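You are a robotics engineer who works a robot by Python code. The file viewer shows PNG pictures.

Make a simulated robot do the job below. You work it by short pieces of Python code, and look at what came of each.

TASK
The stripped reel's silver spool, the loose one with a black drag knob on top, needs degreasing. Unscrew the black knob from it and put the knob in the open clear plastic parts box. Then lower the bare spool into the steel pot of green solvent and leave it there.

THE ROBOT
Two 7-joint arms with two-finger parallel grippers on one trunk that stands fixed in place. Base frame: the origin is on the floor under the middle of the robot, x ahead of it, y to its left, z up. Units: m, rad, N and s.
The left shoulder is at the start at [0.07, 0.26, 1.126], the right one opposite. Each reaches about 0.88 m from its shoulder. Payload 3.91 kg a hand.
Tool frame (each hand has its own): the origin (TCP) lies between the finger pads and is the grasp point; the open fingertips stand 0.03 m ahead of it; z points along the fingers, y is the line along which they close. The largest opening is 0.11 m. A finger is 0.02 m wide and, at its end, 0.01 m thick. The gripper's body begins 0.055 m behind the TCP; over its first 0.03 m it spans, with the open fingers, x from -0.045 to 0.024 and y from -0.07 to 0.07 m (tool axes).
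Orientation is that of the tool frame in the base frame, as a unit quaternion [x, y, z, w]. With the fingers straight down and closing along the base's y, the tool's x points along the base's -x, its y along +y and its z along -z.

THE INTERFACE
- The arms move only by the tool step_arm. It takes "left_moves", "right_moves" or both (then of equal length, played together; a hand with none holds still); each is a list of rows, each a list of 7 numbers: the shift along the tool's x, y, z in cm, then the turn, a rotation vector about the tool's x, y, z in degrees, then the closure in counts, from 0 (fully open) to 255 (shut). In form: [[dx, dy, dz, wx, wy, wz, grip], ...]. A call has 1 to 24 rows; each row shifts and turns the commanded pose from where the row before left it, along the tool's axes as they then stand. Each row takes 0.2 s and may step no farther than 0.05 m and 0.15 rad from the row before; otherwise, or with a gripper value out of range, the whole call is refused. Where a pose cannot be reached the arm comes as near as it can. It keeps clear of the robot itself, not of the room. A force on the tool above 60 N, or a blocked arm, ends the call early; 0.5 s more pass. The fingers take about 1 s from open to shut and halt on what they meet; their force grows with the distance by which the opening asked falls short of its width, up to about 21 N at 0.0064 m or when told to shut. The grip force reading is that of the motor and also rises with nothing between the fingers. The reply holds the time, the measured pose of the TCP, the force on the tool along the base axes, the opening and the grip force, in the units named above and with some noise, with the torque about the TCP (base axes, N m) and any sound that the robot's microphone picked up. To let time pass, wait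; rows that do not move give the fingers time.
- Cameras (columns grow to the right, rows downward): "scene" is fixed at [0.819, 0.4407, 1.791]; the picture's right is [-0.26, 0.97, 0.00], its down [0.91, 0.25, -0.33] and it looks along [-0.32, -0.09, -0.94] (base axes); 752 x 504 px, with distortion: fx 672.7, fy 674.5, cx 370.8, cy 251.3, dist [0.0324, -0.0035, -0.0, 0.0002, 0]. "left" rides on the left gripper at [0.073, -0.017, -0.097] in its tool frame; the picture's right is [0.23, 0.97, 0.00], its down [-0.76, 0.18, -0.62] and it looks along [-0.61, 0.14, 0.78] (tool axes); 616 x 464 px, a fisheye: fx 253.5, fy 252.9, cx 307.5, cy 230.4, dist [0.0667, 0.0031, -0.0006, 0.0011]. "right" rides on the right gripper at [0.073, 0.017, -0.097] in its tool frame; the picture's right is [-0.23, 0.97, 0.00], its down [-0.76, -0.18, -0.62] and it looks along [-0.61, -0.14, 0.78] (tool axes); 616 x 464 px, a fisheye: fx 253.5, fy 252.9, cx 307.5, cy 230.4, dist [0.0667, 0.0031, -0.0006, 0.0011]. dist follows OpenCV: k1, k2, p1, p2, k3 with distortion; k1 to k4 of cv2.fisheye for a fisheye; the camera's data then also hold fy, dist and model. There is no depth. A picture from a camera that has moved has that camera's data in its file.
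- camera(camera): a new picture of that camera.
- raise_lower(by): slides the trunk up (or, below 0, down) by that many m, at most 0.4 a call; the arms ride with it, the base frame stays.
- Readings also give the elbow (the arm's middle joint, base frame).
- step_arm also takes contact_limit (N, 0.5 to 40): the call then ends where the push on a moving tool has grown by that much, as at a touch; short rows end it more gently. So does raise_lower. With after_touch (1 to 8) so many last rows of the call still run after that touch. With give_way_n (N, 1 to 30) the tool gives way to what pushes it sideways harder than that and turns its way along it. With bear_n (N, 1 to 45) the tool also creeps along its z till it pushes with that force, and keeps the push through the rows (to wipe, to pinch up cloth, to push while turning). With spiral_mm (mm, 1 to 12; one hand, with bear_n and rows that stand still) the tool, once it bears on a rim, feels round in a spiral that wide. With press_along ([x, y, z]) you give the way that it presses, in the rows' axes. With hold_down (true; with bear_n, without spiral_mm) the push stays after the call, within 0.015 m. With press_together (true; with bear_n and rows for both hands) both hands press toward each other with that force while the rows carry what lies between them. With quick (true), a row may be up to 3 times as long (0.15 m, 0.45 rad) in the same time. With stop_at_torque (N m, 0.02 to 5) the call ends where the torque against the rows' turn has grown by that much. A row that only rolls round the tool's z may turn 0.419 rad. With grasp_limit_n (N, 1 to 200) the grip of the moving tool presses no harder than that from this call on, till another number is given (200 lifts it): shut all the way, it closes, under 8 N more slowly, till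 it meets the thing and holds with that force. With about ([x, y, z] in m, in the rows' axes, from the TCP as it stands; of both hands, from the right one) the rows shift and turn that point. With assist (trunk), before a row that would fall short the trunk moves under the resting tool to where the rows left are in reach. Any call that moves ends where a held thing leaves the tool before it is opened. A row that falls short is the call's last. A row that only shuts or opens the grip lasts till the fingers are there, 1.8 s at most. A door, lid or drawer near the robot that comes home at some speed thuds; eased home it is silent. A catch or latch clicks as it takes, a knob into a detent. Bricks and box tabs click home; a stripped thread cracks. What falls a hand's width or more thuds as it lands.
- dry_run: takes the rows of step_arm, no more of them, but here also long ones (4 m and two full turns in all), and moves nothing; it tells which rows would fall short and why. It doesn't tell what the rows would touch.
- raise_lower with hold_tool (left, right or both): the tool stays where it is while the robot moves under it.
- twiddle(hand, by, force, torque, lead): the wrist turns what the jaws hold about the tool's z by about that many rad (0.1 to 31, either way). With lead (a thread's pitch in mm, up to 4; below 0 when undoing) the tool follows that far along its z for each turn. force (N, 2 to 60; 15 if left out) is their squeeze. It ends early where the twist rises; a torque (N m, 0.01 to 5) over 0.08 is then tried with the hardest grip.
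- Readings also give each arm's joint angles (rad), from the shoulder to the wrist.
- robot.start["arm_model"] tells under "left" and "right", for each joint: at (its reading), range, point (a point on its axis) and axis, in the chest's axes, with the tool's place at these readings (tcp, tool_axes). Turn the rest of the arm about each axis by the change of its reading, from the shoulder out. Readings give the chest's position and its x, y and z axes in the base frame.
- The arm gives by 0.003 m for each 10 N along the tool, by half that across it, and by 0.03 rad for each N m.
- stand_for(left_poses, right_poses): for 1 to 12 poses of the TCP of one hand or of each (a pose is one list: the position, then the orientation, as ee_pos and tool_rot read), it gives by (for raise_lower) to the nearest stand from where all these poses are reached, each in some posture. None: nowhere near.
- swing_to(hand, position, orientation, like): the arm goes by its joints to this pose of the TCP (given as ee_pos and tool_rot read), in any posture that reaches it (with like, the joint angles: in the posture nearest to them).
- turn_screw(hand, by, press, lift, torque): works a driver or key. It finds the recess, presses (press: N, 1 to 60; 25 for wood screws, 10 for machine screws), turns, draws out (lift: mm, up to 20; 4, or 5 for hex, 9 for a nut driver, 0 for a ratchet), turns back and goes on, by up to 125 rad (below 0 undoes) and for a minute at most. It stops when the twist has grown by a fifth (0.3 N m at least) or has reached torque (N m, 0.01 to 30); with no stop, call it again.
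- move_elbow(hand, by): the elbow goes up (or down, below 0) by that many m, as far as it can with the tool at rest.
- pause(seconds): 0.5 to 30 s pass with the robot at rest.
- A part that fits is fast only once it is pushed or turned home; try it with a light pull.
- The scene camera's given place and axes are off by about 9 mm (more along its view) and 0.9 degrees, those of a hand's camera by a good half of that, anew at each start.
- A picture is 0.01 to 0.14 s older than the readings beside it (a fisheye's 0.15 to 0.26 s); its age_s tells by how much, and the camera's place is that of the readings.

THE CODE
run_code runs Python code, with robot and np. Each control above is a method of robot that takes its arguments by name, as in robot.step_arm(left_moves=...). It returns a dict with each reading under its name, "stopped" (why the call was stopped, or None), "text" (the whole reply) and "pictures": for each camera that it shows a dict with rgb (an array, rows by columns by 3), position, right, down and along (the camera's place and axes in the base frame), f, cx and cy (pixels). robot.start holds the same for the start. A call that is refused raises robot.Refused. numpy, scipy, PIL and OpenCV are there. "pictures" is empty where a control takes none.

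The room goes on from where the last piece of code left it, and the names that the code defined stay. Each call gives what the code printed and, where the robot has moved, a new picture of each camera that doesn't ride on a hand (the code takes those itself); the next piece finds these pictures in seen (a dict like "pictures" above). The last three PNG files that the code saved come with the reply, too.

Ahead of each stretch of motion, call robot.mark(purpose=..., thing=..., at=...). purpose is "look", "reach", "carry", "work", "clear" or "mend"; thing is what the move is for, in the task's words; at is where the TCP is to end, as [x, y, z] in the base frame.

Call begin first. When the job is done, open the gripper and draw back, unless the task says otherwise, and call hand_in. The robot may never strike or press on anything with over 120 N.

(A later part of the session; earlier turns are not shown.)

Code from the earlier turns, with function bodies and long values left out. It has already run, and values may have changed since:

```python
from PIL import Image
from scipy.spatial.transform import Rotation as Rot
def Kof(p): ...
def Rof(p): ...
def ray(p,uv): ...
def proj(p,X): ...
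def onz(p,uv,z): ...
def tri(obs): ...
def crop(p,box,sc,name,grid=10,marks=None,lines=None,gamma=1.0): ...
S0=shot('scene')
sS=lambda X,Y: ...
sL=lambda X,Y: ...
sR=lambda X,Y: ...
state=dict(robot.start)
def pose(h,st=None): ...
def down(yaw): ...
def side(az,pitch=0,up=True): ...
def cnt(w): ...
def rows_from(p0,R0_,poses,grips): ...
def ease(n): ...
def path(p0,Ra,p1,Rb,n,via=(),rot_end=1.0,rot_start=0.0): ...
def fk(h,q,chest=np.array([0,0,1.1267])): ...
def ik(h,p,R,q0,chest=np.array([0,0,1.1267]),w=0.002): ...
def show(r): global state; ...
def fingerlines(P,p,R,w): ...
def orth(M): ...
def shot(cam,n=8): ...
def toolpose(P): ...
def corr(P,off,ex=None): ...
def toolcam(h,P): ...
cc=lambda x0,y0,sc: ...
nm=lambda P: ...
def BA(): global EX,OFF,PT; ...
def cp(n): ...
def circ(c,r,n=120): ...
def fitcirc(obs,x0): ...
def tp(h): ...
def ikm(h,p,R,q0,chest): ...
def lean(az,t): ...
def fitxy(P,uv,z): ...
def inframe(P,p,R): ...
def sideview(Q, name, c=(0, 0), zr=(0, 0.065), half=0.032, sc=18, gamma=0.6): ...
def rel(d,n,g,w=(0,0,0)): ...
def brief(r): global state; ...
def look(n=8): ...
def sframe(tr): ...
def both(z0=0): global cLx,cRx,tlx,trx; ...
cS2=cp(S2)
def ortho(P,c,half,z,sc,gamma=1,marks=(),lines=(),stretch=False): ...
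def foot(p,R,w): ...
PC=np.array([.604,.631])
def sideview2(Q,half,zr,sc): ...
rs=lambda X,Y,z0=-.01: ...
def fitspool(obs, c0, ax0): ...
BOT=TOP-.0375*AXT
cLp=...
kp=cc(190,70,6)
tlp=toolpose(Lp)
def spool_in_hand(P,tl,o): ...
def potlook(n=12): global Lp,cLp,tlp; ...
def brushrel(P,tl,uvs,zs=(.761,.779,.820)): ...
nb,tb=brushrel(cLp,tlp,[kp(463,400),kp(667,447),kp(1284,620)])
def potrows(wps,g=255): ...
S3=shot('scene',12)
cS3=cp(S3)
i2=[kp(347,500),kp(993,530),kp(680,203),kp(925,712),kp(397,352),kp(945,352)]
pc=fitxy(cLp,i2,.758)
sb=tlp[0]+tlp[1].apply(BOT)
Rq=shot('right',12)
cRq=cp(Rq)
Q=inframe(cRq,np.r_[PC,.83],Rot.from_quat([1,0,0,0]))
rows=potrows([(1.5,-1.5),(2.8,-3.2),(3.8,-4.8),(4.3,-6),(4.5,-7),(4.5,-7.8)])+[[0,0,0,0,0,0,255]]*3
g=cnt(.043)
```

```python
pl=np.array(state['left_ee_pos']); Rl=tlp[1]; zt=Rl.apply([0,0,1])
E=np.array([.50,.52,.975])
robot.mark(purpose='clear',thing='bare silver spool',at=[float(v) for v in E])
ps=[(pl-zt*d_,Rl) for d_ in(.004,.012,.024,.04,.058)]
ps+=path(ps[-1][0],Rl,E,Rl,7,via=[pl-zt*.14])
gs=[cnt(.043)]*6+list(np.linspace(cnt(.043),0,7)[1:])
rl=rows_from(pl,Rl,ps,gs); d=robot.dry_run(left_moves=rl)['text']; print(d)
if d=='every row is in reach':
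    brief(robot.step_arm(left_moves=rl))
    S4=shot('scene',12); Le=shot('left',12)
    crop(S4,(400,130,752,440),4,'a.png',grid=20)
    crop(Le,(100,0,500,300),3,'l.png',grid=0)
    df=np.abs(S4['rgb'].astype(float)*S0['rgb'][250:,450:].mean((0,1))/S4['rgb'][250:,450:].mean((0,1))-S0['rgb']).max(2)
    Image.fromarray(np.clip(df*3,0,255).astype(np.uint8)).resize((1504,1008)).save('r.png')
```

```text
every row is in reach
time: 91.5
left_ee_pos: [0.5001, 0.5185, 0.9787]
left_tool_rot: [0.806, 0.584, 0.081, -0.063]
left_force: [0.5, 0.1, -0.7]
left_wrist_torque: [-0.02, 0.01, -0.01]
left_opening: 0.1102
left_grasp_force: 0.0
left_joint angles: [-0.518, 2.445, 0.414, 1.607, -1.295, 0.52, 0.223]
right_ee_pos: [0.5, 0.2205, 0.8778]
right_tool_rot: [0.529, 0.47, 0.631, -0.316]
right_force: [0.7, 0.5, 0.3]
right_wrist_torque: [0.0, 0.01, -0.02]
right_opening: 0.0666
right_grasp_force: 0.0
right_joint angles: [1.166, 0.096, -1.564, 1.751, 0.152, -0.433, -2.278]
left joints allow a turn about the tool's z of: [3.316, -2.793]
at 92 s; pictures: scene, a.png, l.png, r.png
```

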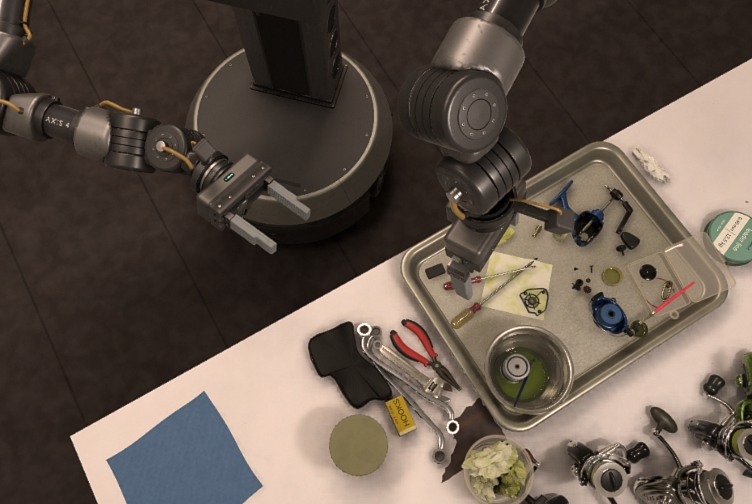

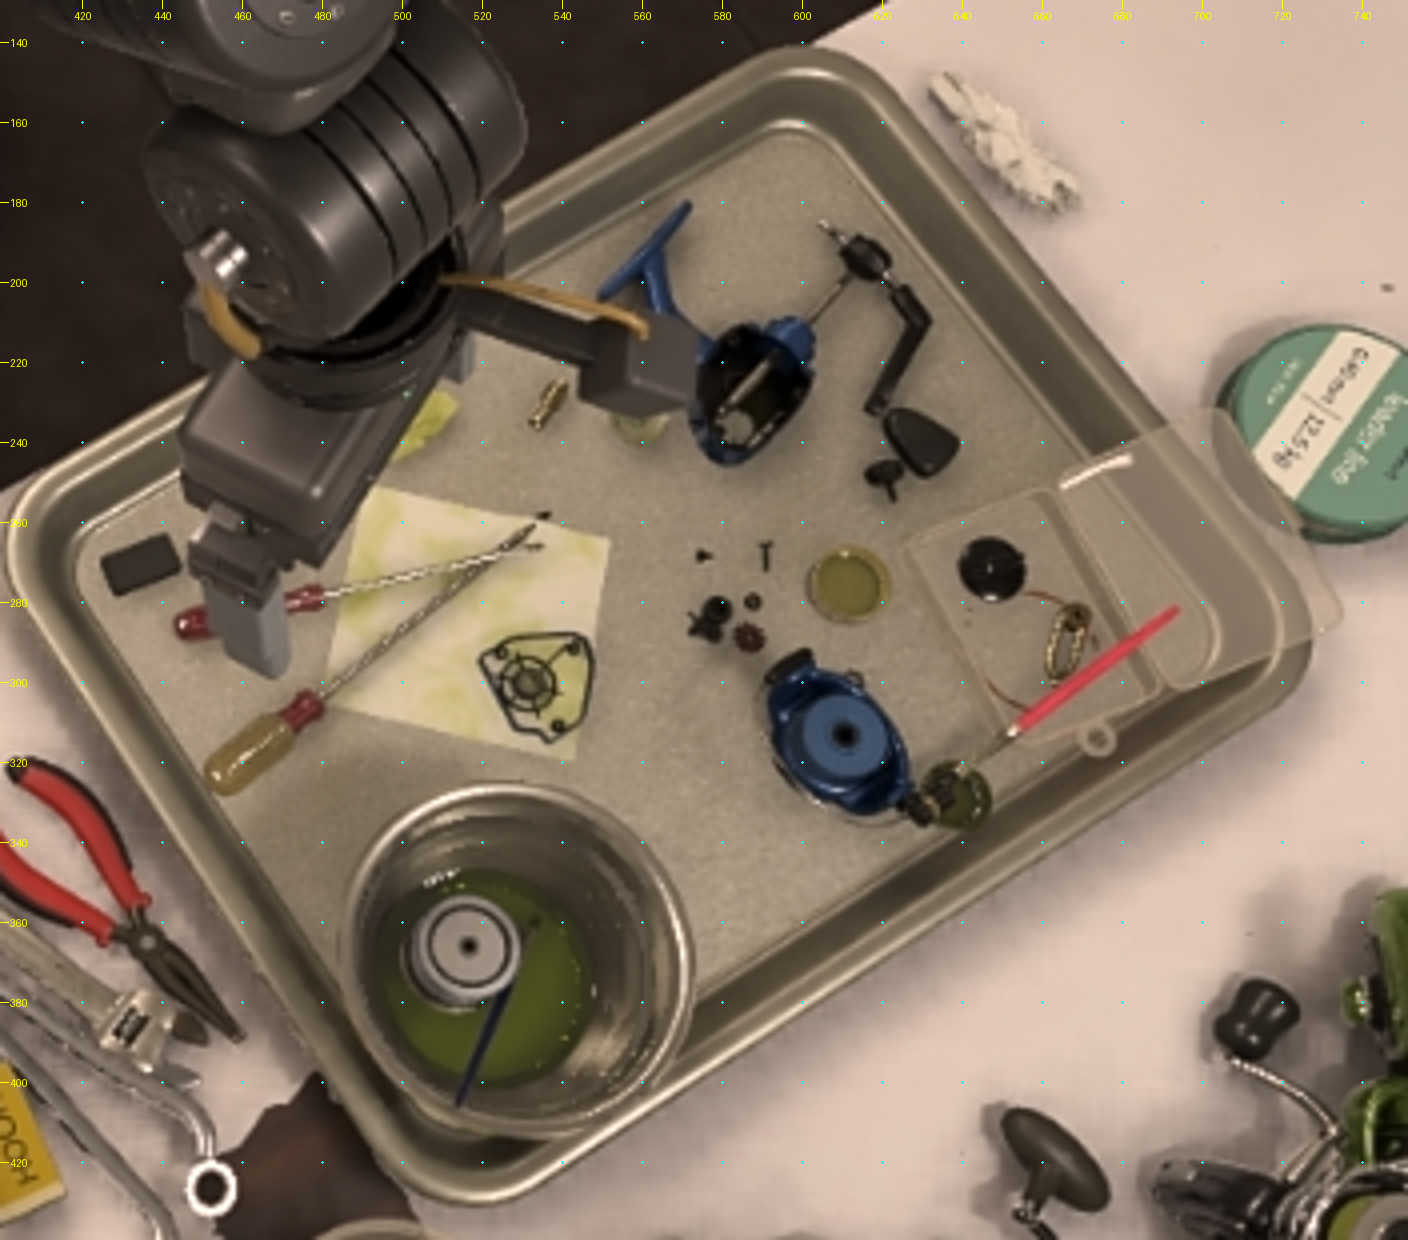

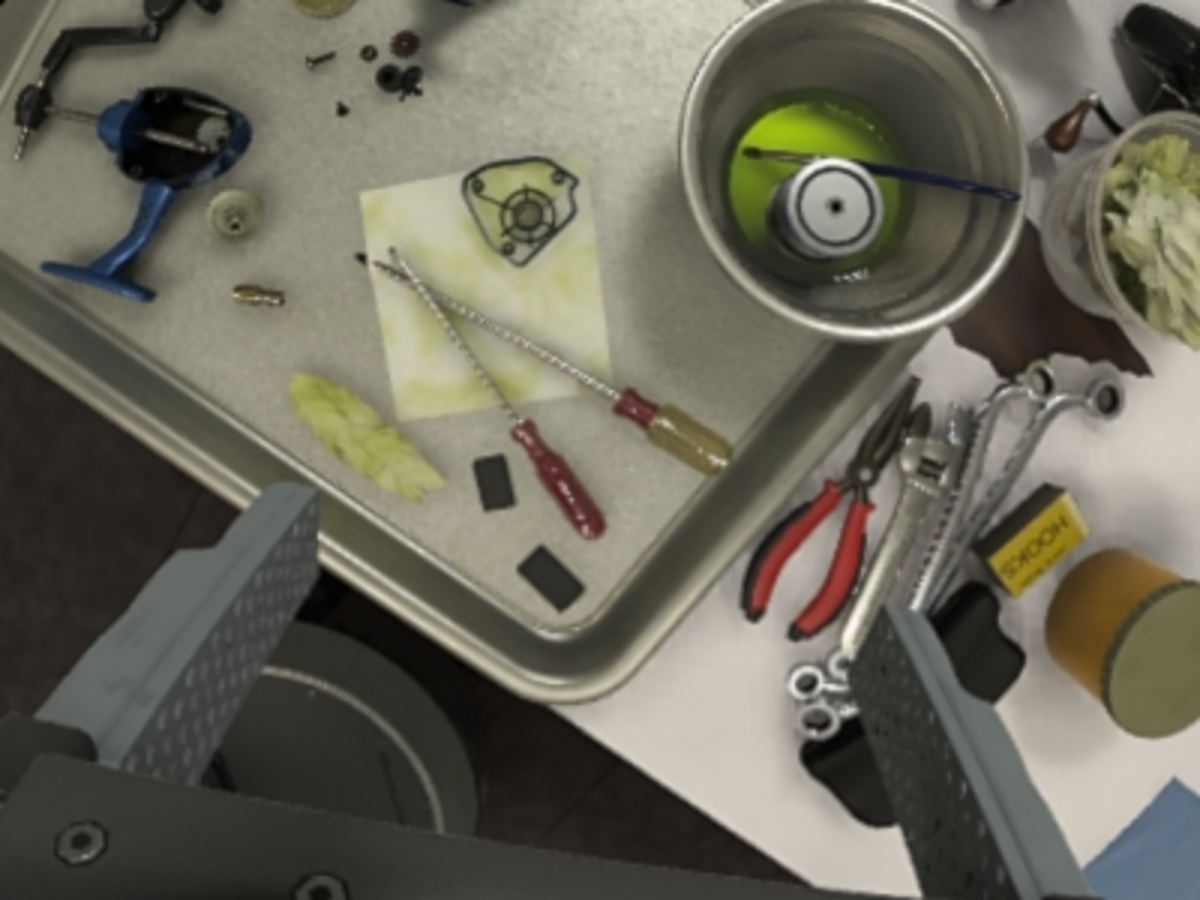

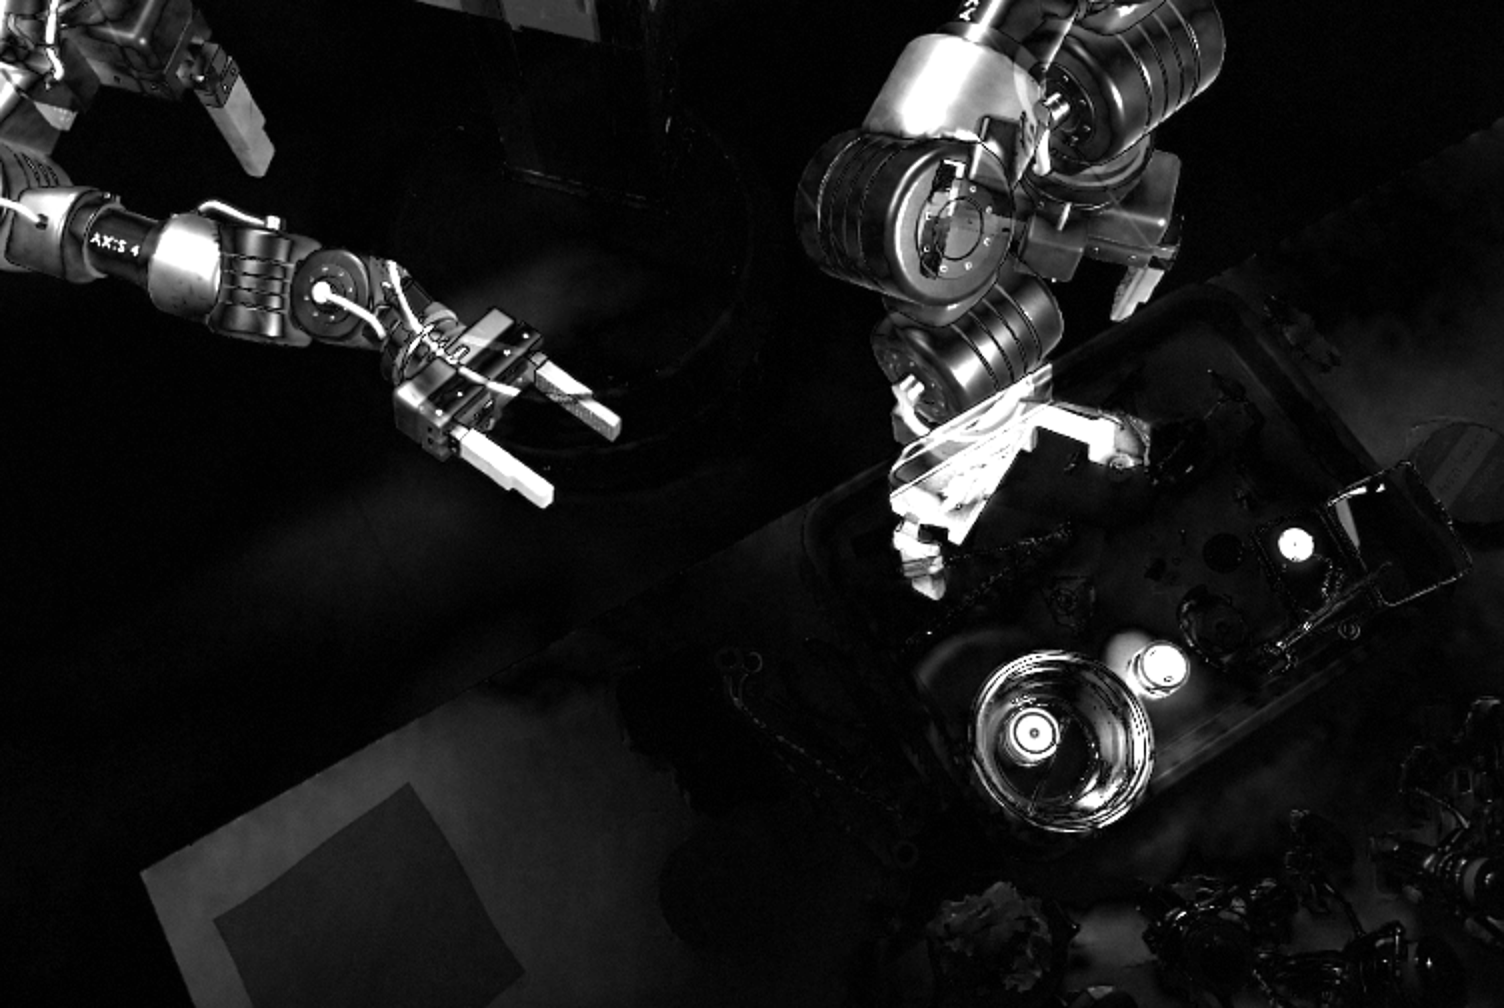

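Request:
hand_in()

```text
Handed in.
```

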